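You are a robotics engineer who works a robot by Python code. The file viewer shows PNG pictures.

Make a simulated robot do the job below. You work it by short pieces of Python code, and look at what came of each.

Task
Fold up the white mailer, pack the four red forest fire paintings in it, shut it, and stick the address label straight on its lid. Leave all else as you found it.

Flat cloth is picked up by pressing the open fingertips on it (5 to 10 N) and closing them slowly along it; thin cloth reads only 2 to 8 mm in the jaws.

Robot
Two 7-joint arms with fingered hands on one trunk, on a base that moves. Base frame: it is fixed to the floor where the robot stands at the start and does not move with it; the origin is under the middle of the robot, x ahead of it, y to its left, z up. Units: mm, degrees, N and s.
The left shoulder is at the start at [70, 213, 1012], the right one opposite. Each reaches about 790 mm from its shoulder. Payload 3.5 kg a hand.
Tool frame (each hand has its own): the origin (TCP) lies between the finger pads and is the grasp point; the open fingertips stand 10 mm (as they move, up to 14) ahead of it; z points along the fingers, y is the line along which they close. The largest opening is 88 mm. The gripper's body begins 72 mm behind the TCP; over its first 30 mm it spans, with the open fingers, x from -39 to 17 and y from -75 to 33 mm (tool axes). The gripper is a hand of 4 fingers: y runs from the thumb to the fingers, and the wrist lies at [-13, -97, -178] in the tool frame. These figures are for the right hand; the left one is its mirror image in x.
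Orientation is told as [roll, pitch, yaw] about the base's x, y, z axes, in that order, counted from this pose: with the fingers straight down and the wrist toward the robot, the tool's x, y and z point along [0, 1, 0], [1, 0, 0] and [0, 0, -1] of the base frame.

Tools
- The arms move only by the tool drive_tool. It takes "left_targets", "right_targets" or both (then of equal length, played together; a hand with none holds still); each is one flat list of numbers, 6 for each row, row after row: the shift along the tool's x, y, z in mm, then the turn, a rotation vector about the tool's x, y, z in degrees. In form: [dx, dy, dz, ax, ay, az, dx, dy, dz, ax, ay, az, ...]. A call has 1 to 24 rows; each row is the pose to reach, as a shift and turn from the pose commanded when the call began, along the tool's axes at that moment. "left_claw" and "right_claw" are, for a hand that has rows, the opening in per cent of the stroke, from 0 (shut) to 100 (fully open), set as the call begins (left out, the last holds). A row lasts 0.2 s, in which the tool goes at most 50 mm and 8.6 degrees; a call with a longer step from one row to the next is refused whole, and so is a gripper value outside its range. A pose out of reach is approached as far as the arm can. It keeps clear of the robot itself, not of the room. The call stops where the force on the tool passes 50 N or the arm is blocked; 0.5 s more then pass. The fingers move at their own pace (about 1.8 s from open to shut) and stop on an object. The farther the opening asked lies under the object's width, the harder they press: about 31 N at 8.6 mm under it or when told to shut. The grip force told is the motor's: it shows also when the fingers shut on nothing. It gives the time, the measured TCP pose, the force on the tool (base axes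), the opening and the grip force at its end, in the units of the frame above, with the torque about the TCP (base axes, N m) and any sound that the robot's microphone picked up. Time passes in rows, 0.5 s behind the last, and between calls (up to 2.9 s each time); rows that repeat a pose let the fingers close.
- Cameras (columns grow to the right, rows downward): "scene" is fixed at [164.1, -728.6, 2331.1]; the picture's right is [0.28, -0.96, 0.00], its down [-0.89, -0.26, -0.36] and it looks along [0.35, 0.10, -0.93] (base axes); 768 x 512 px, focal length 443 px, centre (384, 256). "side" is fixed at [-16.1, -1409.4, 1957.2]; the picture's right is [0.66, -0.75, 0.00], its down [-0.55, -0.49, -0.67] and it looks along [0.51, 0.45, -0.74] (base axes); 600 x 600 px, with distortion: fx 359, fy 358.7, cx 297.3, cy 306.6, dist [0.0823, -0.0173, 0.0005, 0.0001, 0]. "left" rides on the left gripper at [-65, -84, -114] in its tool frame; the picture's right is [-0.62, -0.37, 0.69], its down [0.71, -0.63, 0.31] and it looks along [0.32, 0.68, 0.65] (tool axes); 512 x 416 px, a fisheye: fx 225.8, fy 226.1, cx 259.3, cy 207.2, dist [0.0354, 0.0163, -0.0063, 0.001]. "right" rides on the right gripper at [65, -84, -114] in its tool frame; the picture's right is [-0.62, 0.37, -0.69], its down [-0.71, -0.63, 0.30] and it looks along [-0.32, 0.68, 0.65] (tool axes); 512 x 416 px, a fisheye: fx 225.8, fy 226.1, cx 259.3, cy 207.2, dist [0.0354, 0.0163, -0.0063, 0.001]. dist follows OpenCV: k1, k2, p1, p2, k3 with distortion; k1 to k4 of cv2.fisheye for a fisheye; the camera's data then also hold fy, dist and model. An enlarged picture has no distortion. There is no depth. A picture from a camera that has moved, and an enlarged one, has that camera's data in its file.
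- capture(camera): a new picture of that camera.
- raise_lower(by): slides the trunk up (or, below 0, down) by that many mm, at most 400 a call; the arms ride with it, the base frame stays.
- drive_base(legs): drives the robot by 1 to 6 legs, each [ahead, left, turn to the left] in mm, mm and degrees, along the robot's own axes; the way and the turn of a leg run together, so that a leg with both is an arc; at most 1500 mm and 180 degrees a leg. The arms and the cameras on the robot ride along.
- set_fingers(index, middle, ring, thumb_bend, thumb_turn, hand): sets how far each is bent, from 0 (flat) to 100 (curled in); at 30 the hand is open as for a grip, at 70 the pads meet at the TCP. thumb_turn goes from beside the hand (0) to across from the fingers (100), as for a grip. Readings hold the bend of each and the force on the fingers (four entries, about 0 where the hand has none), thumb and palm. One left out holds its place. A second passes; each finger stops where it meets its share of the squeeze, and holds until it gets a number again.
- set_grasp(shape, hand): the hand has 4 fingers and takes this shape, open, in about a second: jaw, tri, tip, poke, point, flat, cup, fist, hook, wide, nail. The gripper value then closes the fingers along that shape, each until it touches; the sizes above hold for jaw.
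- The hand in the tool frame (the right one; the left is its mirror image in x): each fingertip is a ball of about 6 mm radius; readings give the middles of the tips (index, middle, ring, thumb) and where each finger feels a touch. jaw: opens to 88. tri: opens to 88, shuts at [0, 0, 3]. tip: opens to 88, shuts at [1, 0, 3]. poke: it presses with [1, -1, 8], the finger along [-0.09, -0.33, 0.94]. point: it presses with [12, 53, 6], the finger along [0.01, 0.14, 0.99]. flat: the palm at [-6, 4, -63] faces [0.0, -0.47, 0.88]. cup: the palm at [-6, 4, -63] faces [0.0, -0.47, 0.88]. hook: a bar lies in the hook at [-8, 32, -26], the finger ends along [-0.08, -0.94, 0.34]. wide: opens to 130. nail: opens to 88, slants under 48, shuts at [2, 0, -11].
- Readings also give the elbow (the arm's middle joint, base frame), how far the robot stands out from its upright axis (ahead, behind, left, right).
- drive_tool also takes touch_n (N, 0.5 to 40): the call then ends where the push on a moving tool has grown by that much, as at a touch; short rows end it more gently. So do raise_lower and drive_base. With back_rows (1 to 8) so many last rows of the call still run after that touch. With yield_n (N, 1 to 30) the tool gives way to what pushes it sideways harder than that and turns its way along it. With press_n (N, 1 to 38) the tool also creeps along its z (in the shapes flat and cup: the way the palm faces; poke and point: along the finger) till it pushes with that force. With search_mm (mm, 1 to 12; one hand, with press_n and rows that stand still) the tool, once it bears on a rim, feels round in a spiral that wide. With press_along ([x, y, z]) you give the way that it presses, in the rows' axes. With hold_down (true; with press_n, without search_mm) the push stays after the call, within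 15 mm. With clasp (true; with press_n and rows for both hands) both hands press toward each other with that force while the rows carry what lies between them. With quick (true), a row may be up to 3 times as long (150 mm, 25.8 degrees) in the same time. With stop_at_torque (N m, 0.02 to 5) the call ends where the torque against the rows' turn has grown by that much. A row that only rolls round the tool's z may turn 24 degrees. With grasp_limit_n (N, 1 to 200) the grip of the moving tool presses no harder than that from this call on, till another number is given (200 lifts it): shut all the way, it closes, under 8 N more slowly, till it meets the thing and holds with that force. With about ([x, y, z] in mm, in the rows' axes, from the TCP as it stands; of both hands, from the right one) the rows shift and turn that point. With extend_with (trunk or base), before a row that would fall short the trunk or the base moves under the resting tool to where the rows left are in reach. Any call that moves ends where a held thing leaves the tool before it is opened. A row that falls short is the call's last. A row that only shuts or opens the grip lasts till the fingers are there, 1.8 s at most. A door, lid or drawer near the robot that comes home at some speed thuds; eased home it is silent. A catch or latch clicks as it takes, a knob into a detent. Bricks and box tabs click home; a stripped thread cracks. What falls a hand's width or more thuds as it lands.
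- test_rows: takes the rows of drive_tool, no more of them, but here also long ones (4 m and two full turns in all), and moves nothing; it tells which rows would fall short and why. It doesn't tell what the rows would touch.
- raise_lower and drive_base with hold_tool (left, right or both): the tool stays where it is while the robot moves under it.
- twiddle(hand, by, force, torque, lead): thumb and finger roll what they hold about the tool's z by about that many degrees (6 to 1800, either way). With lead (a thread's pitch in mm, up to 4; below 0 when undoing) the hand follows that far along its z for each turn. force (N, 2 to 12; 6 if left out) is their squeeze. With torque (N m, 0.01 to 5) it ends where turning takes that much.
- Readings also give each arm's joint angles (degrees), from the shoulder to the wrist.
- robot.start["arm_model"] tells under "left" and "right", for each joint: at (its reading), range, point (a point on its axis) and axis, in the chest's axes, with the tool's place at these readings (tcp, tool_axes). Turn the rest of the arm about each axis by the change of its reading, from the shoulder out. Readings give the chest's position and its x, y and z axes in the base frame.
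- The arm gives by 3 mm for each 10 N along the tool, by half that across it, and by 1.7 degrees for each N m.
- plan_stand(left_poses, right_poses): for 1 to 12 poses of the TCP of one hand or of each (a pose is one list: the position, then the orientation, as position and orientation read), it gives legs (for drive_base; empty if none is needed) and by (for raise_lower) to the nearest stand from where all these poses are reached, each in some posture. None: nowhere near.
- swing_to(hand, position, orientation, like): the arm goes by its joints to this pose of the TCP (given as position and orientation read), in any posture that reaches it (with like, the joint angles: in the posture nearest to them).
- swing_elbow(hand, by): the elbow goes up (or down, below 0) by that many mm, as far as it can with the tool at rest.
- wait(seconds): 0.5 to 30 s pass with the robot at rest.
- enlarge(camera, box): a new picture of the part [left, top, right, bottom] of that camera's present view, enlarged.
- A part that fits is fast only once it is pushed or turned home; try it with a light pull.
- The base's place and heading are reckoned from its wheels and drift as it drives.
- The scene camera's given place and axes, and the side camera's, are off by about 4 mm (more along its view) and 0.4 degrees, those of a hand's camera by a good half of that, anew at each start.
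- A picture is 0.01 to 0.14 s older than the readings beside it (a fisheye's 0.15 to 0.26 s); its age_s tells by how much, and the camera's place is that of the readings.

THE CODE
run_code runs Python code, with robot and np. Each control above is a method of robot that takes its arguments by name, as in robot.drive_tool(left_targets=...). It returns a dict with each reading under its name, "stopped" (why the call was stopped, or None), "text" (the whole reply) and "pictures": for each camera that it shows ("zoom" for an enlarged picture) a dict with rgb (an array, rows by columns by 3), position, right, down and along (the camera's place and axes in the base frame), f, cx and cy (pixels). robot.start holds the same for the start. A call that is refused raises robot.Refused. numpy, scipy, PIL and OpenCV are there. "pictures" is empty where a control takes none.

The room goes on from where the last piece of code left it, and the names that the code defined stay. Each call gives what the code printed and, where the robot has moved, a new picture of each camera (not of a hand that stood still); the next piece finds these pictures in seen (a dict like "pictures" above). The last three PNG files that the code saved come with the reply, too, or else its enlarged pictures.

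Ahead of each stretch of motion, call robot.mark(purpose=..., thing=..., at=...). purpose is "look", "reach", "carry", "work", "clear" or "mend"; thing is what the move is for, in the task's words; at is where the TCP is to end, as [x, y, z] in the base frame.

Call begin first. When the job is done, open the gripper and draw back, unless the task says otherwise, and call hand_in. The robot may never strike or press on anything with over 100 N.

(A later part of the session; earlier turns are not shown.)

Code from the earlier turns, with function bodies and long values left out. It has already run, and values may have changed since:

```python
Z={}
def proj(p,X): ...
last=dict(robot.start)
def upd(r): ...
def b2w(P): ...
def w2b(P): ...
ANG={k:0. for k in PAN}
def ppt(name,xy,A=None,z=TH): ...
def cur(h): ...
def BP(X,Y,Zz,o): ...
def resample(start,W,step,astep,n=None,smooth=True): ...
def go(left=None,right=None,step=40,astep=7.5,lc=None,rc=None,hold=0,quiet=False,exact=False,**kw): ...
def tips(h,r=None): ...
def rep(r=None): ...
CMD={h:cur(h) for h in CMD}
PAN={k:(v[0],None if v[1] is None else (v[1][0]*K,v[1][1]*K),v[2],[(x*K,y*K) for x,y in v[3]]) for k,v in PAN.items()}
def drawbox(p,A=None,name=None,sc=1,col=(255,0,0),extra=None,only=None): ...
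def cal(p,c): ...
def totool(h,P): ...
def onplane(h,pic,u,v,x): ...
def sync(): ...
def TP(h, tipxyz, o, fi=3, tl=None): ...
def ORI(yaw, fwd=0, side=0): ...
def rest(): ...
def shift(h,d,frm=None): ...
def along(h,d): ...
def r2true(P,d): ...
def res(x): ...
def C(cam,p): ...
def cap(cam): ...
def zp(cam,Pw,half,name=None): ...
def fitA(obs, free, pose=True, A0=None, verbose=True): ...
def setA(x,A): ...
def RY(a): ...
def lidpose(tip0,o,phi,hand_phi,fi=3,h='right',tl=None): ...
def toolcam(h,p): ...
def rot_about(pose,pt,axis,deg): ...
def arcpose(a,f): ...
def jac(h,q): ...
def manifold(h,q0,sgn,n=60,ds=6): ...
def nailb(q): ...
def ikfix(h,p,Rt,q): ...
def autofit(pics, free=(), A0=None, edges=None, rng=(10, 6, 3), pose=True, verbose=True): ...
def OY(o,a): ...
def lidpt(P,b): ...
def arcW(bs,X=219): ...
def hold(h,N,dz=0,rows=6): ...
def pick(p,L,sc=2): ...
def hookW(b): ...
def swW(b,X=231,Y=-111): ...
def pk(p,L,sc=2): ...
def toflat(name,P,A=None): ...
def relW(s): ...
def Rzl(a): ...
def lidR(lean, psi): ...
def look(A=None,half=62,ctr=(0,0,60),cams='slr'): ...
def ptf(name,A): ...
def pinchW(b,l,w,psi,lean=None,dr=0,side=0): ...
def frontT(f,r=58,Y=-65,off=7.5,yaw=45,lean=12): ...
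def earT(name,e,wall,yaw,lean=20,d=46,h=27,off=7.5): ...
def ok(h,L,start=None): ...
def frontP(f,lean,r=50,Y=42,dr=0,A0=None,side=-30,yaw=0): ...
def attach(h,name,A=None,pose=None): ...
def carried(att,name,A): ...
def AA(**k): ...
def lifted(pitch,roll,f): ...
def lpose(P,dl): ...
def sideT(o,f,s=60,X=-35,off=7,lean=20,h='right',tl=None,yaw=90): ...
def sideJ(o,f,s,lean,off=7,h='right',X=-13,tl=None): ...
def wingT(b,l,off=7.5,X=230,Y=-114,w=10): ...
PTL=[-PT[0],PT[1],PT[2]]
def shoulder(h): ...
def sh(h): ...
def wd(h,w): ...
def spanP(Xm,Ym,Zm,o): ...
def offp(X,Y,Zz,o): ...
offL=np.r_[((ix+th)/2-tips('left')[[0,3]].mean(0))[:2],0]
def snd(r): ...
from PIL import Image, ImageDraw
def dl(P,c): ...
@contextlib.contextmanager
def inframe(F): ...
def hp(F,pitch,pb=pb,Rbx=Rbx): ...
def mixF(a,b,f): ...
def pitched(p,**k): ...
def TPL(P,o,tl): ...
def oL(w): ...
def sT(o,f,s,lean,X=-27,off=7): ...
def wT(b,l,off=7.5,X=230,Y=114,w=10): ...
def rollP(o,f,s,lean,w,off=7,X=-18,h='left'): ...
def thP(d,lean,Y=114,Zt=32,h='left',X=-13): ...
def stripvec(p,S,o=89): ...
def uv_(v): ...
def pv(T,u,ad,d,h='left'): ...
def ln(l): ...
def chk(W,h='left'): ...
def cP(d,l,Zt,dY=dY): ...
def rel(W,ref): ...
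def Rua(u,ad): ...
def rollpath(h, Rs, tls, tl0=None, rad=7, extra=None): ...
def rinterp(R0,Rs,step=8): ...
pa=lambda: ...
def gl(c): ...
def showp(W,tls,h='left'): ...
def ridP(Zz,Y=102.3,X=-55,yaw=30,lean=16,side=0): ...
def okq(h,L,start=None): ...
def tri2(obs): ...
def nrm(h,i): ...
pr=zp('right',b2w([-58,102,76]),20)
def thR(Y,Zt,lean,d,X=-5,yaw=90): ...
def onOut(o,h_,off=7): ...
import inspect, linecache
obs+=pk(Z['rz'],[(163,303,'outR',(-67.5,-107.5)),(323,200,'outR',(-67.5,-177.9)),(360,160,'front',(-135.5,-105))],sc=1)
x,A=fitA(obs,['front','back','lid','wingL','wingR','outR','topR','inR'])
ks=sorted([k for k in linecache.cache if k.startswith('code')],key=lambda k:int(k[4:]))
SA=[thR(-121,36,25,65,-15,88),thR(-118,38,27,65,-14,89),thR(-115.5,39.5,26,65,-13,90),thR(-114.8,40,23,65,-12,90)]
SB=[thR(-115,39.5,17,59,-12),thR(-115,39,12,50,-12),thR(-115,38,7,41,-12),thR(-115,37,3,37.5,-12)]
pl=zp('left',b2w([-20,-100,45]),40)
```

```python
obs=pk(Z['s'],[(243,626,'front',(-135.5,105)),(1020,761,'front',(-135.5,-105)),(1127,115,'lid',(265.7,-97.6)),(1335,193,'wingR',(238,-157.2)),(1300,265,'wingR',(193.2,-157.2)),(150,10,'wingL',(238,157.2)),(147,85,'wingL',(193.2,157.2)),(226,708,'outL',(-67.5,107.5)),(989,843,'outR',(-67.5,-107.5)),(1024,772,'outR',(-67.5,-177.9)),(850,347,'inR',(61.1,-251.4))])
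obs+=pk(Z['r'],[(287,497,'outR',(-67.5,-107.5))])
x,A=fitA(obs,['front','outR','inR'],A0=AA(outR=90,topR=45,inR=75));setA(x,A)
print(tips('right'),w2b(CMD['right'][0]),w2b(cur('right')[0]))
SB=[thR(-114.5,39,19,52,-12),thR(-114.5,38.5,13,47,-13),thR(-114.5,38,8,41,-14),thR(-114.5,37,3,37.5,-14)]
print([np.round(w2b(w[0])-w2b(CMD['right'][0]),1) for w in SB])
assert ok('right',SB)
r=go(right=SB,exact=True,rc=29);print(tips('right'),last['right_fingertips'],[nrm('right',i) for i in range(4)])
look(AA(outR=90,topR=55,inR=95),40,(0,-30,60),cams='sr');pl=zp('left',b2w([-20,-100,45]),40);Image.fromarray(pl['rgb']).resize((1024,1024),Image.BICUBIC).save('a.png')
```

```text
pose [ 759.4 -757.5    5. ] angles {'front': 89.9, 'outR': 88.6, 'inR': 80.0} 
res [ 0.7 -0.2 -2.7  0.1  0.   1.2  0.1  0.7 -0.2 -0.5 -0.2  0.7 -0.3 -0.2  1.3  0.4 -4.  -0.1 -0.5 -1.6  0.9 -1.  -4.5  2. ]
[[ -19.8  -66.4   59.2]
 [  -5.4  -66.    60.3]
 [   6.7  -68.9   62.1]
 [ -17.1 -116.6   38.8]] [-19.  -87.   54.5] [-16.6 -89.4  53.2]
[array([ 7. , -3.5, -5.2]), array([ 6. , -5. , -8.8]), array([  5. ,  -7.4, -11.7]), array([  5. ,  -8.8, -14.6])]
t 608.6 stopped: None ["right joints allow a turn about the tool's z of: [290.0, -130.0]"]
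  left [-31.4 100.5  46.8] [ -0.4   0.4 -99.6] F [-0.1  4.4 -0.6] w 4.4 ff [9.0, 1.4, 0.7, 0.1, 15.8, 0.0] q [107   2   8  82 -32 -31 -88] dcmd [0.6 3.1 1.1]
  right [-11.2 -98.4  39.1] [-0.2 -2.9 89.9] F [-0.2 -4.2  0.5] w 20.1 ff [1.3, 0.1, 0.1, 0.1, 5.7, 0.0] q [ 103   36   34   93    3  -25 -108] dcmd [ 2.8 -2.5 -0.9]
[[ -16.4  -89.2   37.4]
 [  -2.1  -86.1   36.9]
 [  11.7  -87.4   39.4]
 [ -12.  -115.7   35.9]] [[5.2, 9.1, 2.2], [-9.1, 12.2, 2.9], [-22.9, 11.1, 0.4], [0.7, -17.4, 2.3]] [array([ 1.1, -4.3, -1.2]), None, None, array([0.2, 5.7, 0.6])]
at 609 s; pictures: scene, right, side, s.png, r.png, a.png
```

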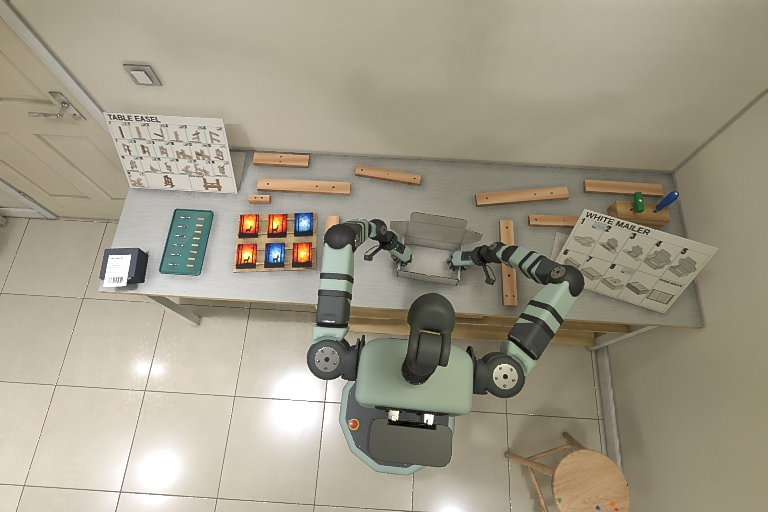

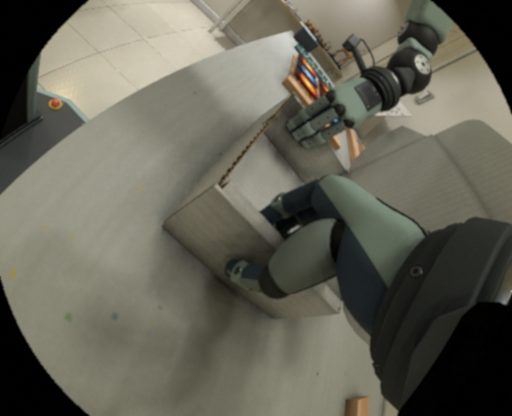

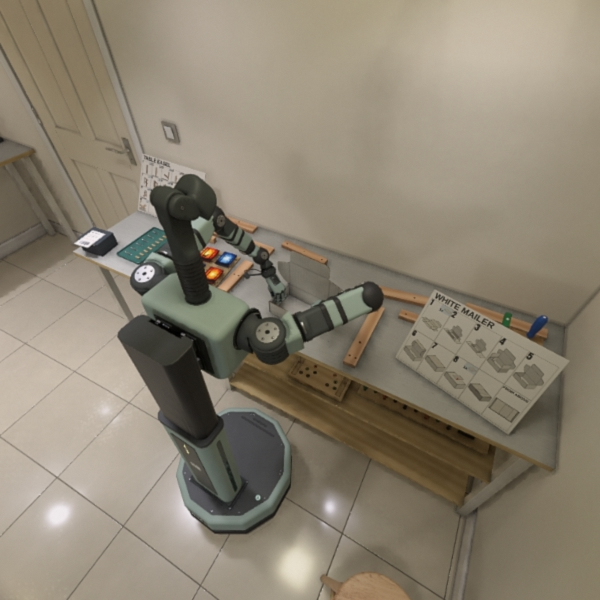

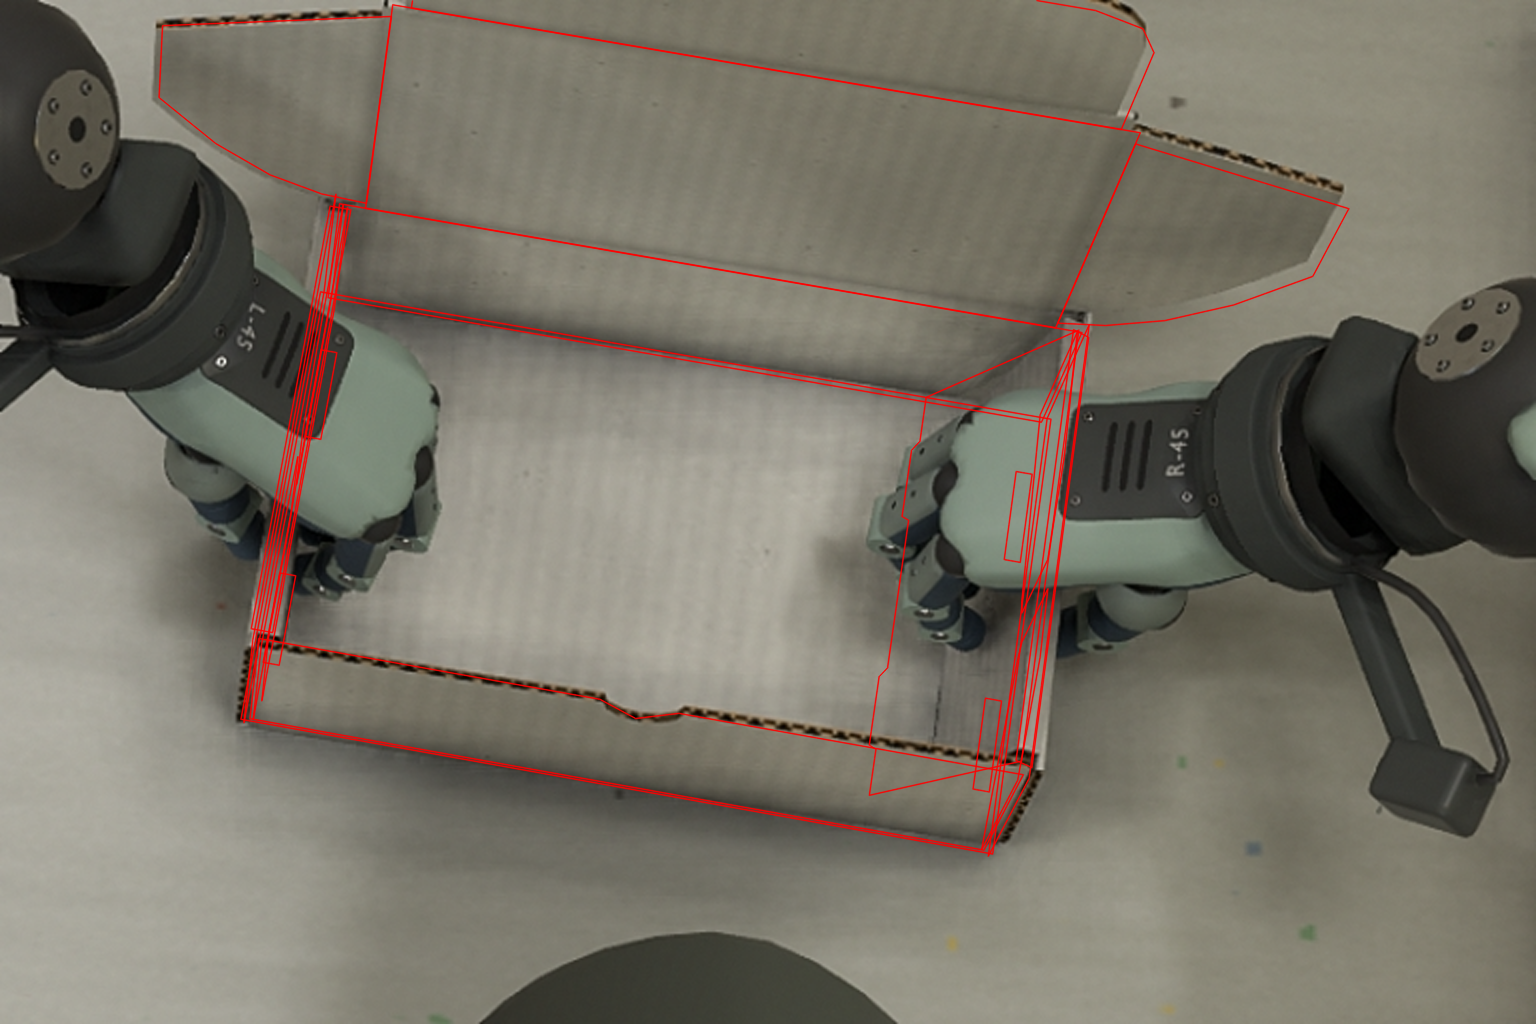

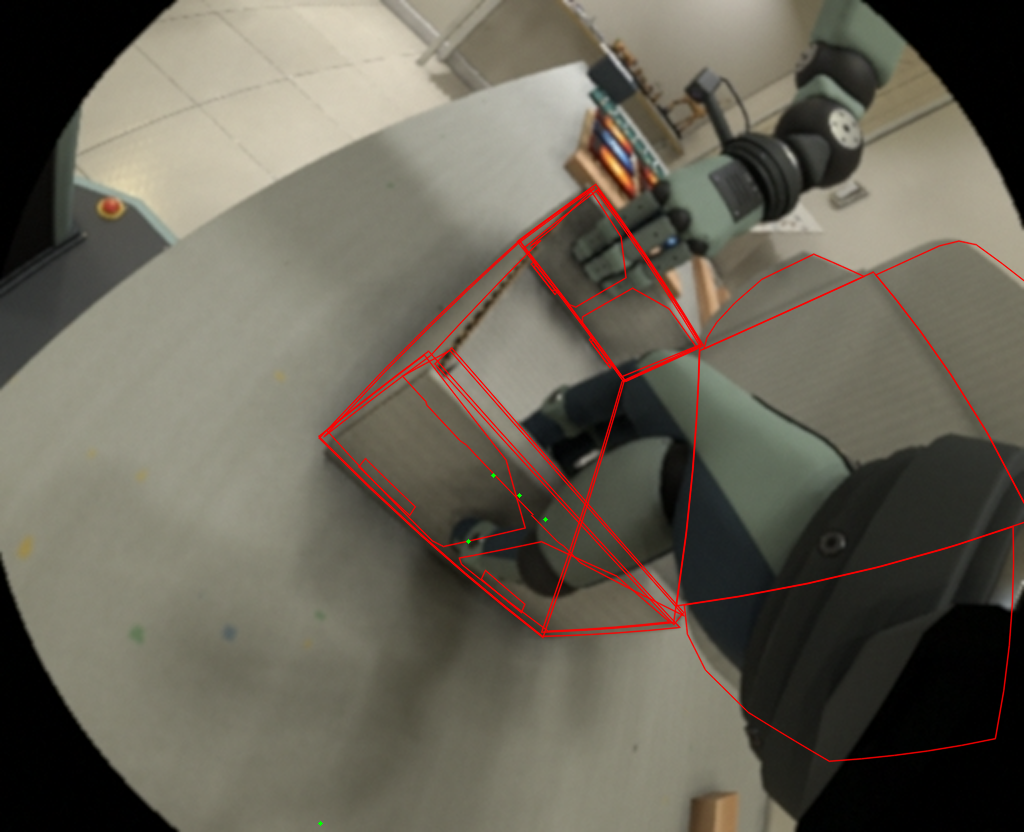

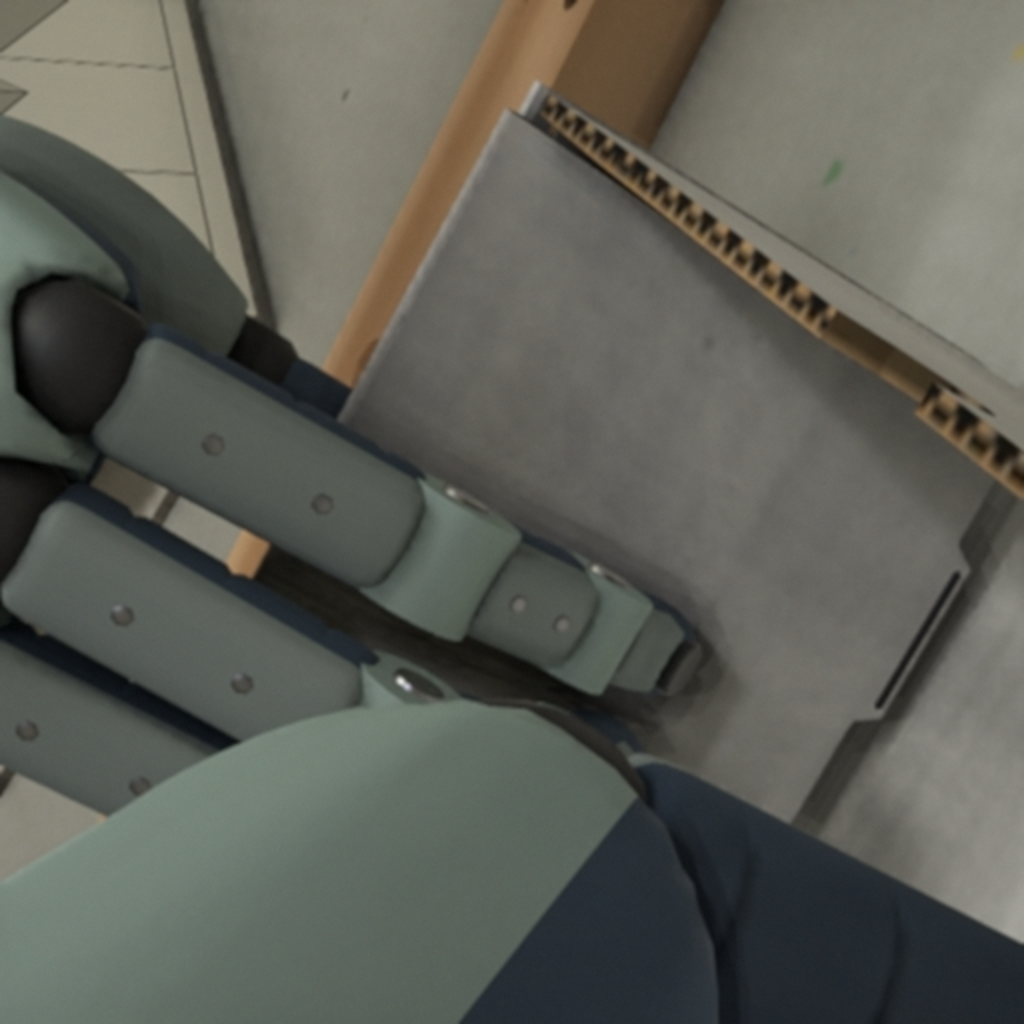

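```python
W=[shift('right',[0,dy,0]) for dy in (-2.5,-5,-7,-8,-8)]
r=go(right=W,exact=True,rc=0,grasp_limit_n=8);print(tips('right'),last['right_fingertips'],[nrm('right',i) for i in range(4)],snd(r))
look(AA(outR=90,topR=60,inR=118),40,(0,-30,60),cams='sr');pl=zp('left',b2w([-20,-100,35]),40);Image.fromarray(pl['rgb']).resize((1024,1024),Image.BICUBIC).save('a.png')
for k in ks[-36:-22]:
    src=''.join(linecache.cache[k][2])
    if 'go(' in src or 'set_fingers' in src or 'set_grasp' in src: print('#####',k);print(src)
```

```text
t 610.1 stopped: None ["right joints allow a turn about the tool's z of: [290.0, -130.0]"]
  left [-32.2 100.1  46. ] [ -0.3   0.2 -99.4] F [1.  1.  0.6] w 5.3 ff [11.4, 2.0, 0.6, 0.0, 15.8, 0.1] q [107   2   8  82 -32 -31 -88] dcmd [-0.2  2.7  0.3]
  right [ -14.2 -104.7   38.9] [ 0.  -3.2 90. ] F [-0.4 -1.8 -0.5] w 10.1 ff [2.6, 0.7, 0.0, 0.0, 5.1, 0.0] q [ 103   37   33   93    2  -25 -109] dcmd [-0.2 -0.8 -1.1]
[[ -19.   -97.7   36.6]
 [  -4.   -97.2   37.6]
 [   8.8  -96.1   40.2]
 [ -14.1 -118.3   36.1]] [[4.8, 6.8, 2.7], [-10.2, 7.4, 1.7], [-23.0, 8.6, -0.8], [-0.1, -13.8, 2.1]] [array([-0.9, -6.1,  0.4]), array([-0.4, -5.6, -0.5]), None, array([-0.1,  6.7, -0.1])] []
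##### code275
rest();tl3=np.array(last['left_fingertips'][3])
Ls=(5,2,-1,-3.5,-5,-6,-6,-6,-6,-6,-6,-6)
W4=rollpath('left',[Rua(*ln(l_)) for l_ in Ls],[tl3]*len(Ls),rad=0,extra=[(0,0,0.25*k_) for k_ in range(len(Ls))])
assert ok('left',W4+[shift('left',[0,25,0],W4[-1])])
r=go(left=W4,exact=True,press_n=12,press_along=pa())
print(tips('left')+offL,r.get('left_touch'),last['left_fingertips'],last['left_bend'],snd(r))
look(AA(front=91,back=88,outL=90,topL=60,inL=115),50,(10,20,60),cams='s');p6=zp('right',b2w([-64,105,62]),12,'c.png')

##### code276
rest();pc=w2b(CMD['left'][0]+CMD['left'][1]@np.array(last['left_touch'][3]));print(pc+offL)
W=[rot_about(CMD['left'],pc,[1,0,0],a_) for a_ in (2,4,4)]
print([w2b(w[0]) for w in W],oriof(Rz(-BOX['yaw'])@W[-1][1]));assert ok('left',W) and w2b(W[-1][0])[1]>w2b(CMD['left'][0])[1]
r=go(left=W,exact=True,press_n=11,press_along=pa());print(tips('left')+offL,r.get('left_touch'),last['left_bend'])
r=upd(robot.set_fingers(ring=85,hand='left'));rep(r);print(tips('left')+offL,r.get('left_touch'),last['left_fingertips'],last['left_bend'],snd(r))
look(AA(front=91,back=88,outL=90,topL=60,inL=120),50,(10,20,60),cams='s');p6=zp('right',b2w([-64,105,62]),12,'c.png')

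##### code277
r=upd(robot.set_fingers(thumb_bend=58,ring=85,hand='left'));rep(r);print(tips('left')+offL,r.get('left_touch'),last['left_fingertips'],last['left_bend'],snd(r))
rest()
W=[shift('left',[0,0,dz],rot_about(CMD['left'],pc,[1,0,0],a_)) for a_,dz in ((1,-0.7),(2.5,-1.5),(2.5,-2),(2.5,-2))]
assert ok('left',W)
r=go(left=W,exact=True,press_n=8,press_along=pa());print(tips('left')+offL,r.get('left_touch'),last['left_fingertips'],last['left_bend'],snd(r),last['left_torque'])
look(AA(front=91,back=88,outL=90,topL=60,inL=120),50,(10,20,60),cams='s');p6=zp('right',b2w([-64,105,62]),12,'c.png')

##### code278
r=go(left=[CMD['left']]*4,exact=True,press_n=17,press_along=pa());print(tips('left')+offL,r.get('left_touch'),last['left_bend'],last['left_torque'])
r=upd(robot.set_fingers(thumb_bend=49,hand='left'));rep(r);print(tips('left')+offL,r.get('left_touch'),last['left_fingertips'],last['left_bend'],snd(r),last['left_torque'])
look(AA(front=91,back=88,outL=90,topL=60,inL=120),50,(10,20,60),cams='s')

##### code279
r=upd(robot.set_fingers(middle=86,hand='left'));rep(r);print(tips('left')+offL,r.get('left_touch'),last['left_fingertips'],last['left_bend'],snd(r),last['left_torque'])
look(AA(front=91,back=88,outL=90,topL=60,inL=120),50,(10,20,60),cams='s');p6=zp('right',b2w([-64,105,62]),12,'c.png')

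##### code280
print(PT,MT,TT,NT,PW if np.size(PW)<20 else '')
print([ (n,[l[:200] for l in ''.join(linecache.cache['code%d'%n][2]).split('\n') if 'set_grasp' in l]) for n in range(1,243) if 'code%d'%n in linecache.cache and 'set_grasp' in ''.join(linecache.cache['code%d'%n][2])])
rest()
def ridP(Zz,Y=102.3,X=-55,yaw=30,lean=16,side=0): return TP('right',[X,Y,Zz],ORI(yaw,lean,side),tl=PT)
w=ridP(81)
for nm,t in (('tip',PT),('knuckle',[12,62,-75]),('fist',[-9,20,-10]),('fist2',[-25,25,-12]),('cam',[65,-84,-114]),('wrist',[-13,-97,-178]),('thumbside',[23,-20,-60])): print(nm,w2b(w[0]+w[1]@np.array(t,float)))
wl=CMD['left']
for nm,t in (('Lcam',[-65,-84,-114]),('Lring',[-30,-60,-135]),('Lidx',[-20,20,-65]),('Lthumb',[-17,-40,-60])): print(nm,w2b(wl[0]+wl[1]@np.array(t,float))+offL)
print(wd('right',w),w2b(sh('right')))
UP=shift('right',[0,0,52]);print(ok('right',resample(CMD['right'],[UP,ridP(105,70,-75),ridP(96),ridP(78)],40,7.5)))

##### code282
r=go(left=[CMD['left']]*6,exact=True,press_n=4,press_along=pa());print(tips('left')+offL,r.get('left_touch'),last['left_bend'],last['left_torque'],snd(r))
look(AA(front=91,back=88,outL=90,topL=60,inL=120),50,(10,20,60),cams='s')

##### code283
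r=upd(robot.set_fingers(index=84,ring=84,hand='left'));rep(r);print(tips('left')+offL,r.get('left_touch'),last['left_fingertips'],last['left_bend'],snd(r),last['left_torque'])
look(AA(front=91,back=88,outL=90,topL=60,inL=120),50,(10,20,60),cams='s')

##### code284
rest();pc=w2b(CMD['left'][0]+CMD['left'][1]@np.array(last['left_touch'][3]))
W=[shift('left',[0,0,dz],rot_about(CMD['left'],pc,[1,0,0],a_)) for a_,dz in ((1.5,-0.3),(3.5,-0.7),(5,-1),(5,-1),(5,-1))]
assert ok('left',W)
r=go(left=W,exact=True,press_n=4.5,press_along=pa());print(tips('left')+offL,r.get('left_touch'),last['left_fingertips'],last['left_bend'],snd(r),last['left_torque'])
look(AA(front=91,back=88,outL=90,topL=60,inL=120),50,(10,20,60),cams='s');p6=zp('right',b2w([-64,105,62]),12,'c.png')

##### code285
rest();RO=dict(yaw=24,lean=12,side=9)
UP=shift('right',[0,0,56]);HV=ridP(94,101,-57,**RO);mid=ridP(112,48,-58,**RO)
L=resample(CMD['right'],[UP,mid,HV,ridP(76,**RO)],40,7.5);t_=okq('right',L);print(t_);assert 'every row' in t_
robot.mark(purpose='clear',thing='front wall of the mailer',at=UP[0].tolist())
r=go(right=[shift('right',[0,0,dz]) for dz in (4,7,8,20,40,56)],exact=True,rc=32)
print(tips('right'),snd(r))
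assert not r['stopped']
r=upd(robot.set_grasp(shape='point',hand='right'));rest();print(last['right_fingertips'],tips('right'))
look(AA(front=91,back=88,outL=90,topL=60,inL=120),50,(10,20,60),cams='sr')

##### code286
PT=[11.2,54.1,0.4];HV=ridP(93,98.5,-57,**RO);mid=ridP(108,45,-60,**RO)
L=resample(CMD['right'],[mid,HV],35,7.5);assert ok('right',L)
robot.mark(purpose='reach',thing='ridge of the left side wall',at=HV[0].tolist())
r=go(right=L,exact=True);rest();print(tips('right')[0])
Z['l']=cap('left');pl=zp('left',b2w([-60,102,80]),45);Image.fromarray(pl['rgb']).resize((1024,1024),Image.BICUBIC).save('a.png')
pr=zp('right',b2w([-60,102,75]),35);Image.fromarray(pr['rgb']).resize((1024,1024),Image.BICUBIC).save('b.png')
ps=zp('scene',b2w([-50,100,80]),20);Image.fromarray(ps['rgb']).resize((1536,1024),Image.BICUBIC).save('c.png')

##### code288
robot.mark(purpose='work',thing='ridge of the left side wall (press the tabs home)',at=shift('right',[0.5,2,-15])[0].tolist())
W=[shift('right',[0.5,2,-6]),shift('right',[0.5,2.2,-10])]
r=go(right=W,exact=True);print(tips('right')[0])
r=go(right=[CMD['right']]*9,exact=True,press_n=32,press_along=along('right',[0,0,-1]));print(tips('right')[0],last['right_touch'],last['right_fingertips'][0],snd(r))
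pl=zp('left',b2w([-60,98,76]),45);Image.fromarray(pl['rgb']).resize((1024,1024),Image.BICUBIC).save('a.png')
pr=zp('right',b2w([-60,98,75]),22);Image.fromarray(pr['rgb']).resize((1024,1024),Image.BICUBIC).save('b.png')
at 610 s; pictures: scene, right, side, s.png, r.png, a.png
```

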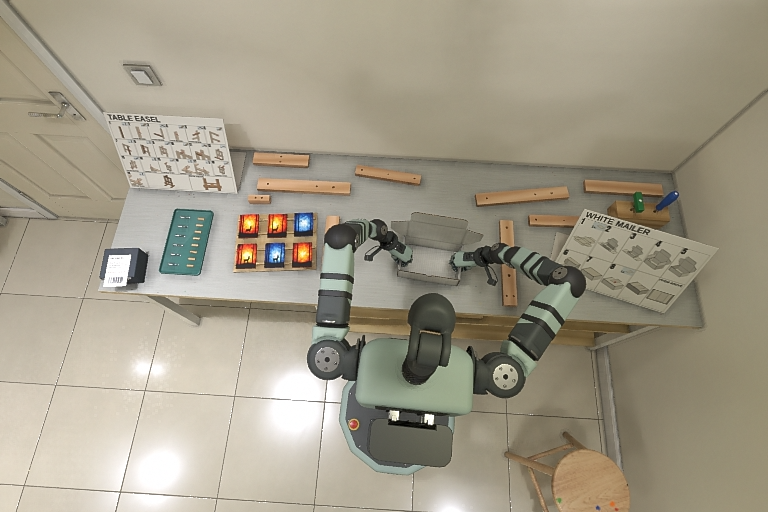

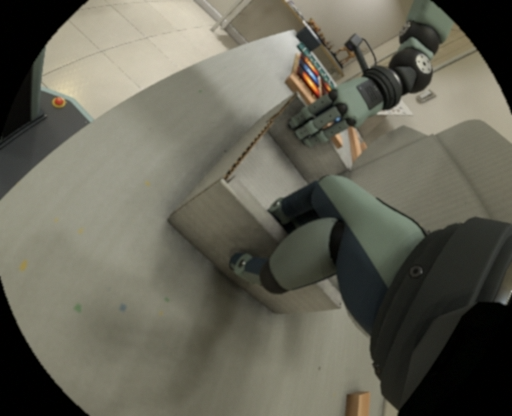

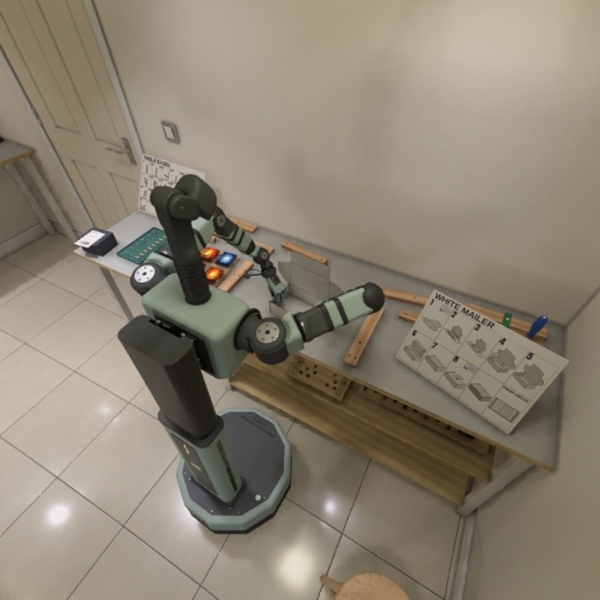

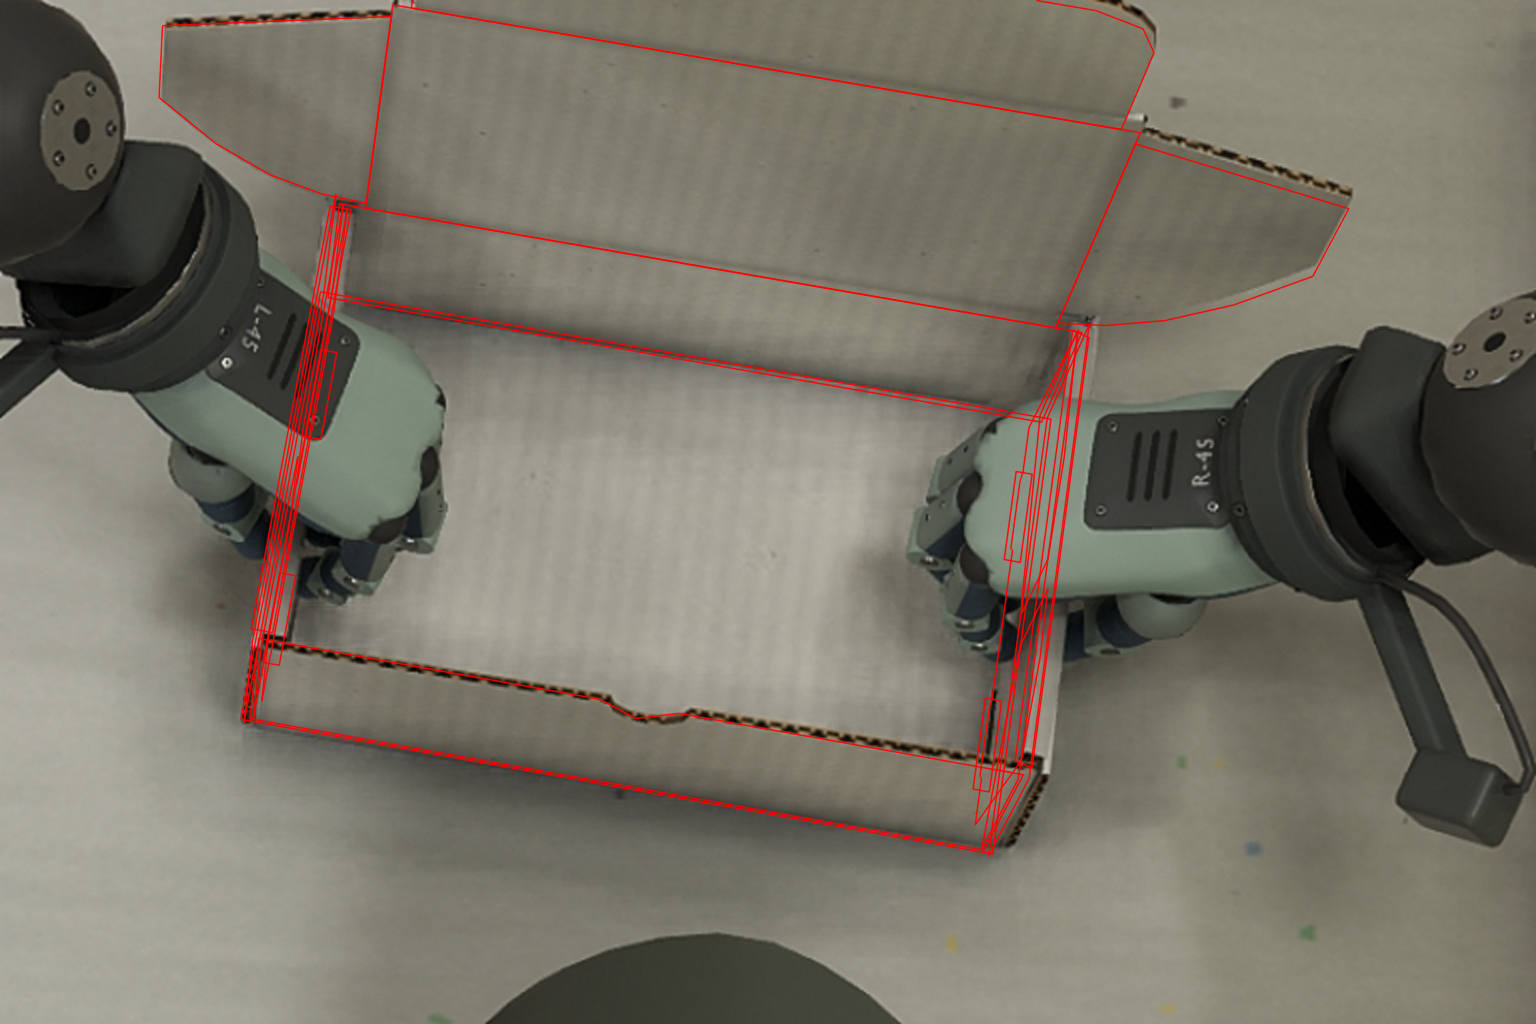

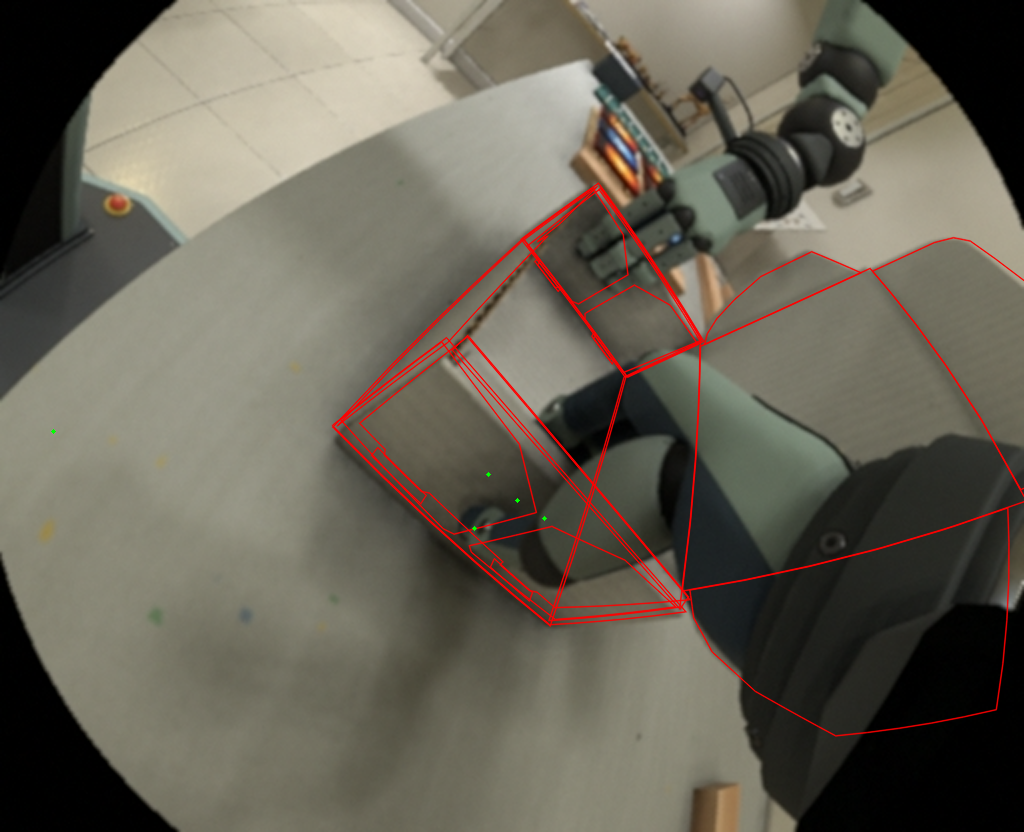

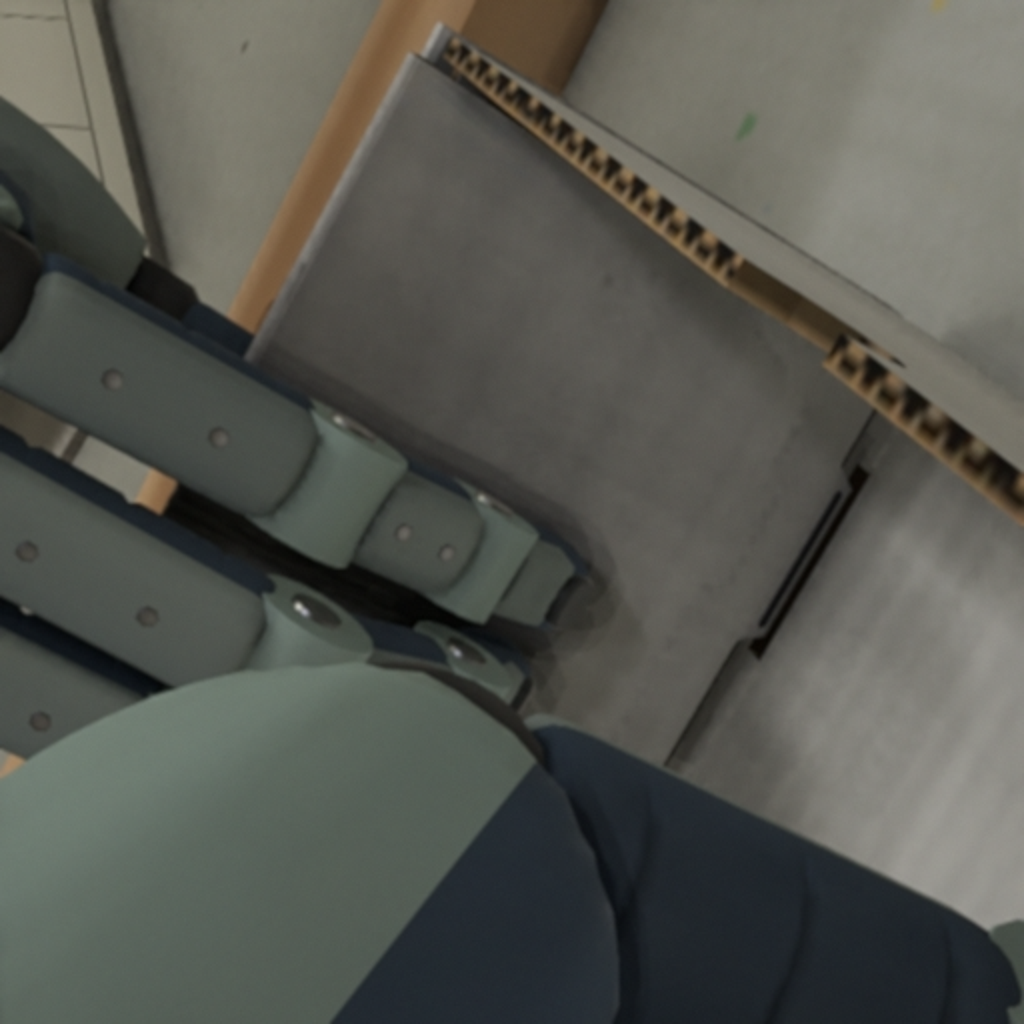

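```python
obs=pk(Z['s'],[(268,640,'front',(-135.5,105)),(1041,763,'front',(-135.5,-105)),(1146,120,'lid',(265.7,-97.6)),(1351,194,'wingR',(238,-157.2)),(1315,272,'wingR',(193.2,-157.2)),(163,24,'wingL',(238,157.2)),(159,98,'wingL',(193.2,157.2)),(246,718,'outL',(-67.5,107.5)),(1008,843,'outR',(-67.5,-107.5)),(1046,775,'outR',(-67.5,-177.9))])
x,A=fitA(obs,['front','outR'],A0=AA(outR=90,topR=60,inR=120));setA(x,A)
print(tips('right'),PTL,offL)
PTL=[-11.3,53.5,-0.3]
def ridL(Zz,Y=-102,X=-56,yaw=-14,lean=0,side=-2): return TP('left',np.array([X,Y,Zz])-offL,ORI(yaw,lean,side),tl=PTL)
UPL=shift('left',[0,0,48]);ML=BP(-62,60,125,ORI(-55,0))
HV=ridL(89);mid=ridL(112,-30,-62,yaw=-26)
L1=[shift('left',[0,0,dz]) for dz in (1,4,10,25)]+resample(shift('left',[0,0,25]),[UPL,ML],35,8)
L2=resample(ML,[mid,ridL(102,-92,-58),HV,ridL(62)],35,7.5)
print(okq('left',L1+L2),len(L1),len(L2))
for w in (ML,mid,HV): print(w2b(w[0]),[np.round(w2b(w[0]+w[1]@np.array(t,float))) for t in (PTL,[-65,-84,-114],[13,-97,-178])],wd('left',w))
```

```text
pose [ 761.5 -758.9    5.8] angles {'front': 89.9, 'outR': 88.4} 
res [-0.1 -0.6 -2.1  0.4 -0.5  0.4  0.3  0.2  0.4 -2.5  0.5  0.6  0.7  0.   1.9  1.1 -2.8  0.8  0.2 -1.7]
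[[ -22.2  -95.9   36.6]
 [  -7.2  -95.5   37.6]
 [   5.6  -94.6   40.2]
 [ -17.6 -116.5   36.1]] [-11.5, 53.5, -0.5] [4.1 0.3 0. ]
every row is in reach 11 8
[-62.  60. 125.] [array([-41.,  10., 125.]), array([-163.,   92.,  239.]), array([-107.,  147.,  303.])] 362
[-109.3    3.3  111.3] [array([-66., -30., 112.]), array([-211.,  -15.,  228.]), array([-188.,   63.,  289.])] 326
[-109.3  -78.4   88.3] [array([ -60., -102.,   89.]), array([-206., -117.,  205.]), array([-199.,  -36.,  266.])] 387
at 610 s; pictures: scene, side
```

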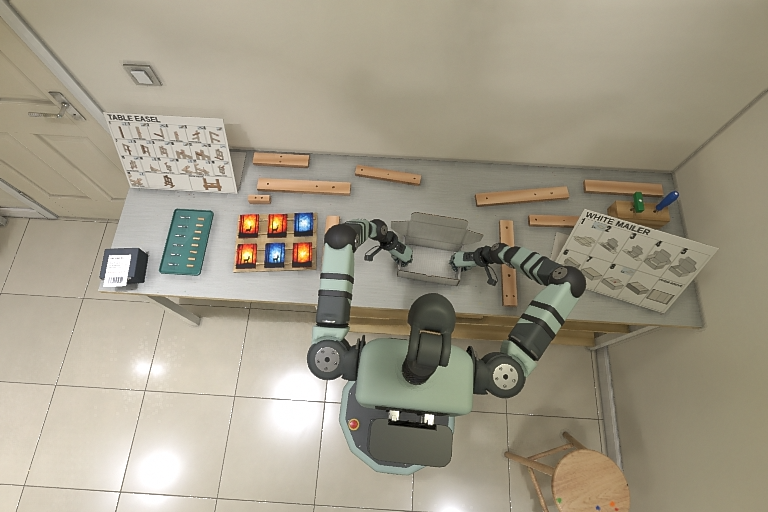

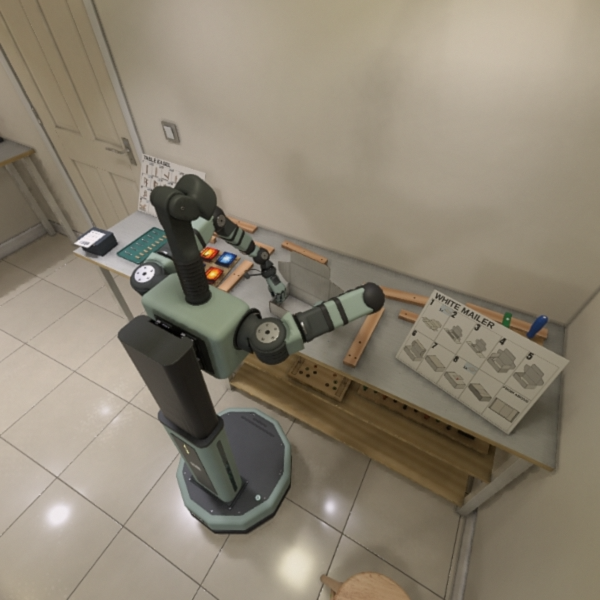

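```python
robot.mark(purpose='clear',thing='left side wall of the mailer',at=ML[0].tolist())
r=go(left=L1,exact=True,lc=45);assert not r['stopped']
r=upd(robot.set_grasp(shape='point',hand='left'));print(last['left_fingertips'])
PTL=list(last['left_fingertips'][0]) if np.linalg.norm(np.array(last['left_fingertips'][0])-PTL)<4 else PTL
HV=ridL(90,-101.5,-57);L2=resample(CMD['left'],[ridL(112,-30,-62,yaw=-26),ridL(102,-92,-59),HV],35,7.5);assert ok('left',L2)
robot.mark(purpose='reach',thing='ridge of the right side wall',at=HV[0].tolist())
r=go(left=L2,exact=True);cr=CMD['right'];rest();CMD['right']=cr;print(tips('left')[0]+offL,last['left_fingertips'][0])
def two(P,hl=25,hr=45):
    global pl,pr
    pl=zp('left',b2w(P),hl);Image.fromarray(pl['rgb']).resize((1024,1024),Image.BICUBIC).save('a.png')
    pr=zp('right',b2w(P),hr);Image.fromarray(pr['rgb']).resize((1024,1024),Image.BICUBIC).save('b.png')
two([-58,-102,79])
for p_ in (pl,pr): print(proj(p_,b2w(tips('left')[0]+offL))*2)
```

```text
t 614.0 stopped: None ["left joints allow a turn about the tool's z of: [140.0, -50.0]"]
  left [-62.1  62.6 124.6] [ -0.1  -0.2 -54.9] F [ 0.6 -0.4 -0.6] w 40.3 ff [0.1, 0.0, 0.0, 0.0, 0.0, 0.0] q [130   1  17 116 -15   9 -51] dcmd [-0.1  2.6 -0.4]
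  right [ -17.5 -102.8   38.9] [ 0.  -3.2 89.2] F [-0.2 -0.7 -0.8] w 8.8 ff [3.7, 2.0, 0.0, 0.1, 6.0, 0.0] q [ 103   37   33   93    2  -25 -109] dcmd [-0.2 -0.7 -1.1]
[[-12.0, 53.2, -0.8], [8.7, -6.5, -44.1], [21.2, -9.1, -49.4], [-16.3, 28.9, -23.0]]
t 618.6 stopped: None ["left joints allow a turn about the tool's z of: [150.0, -20.0]"]
  left [-109.2  -75.5   88.3] [ -2.1   0.  -13.8] F [-0.1  0.   0.1] w 0.0 ff [0.0, 0.0, 0.1, 0.0, 0.0, 0.0] q [103 -14  65 106  65  32  12] dcmd [ 0.6  1.8 -0.5]
  right [ -15.7 -103.4   39.3] [ 0.  -3.2 89.2] F [-1.5 -1.   0.3] w 8.8 ff [3.3, 2.2, 0.0, 0.0, 5.5, 0.1] q [ 104   37   33   93    3  -25 -108] dcmd [ 1.6 -1.3 -0.7]
[-56.8 -97.9  89.5] [-11.4, 52.7, -0.4]
[[311.4 513.2]]
[[732.  404.9]]
at 619 s; pictures: scene, left, side, a.png, b.png
```

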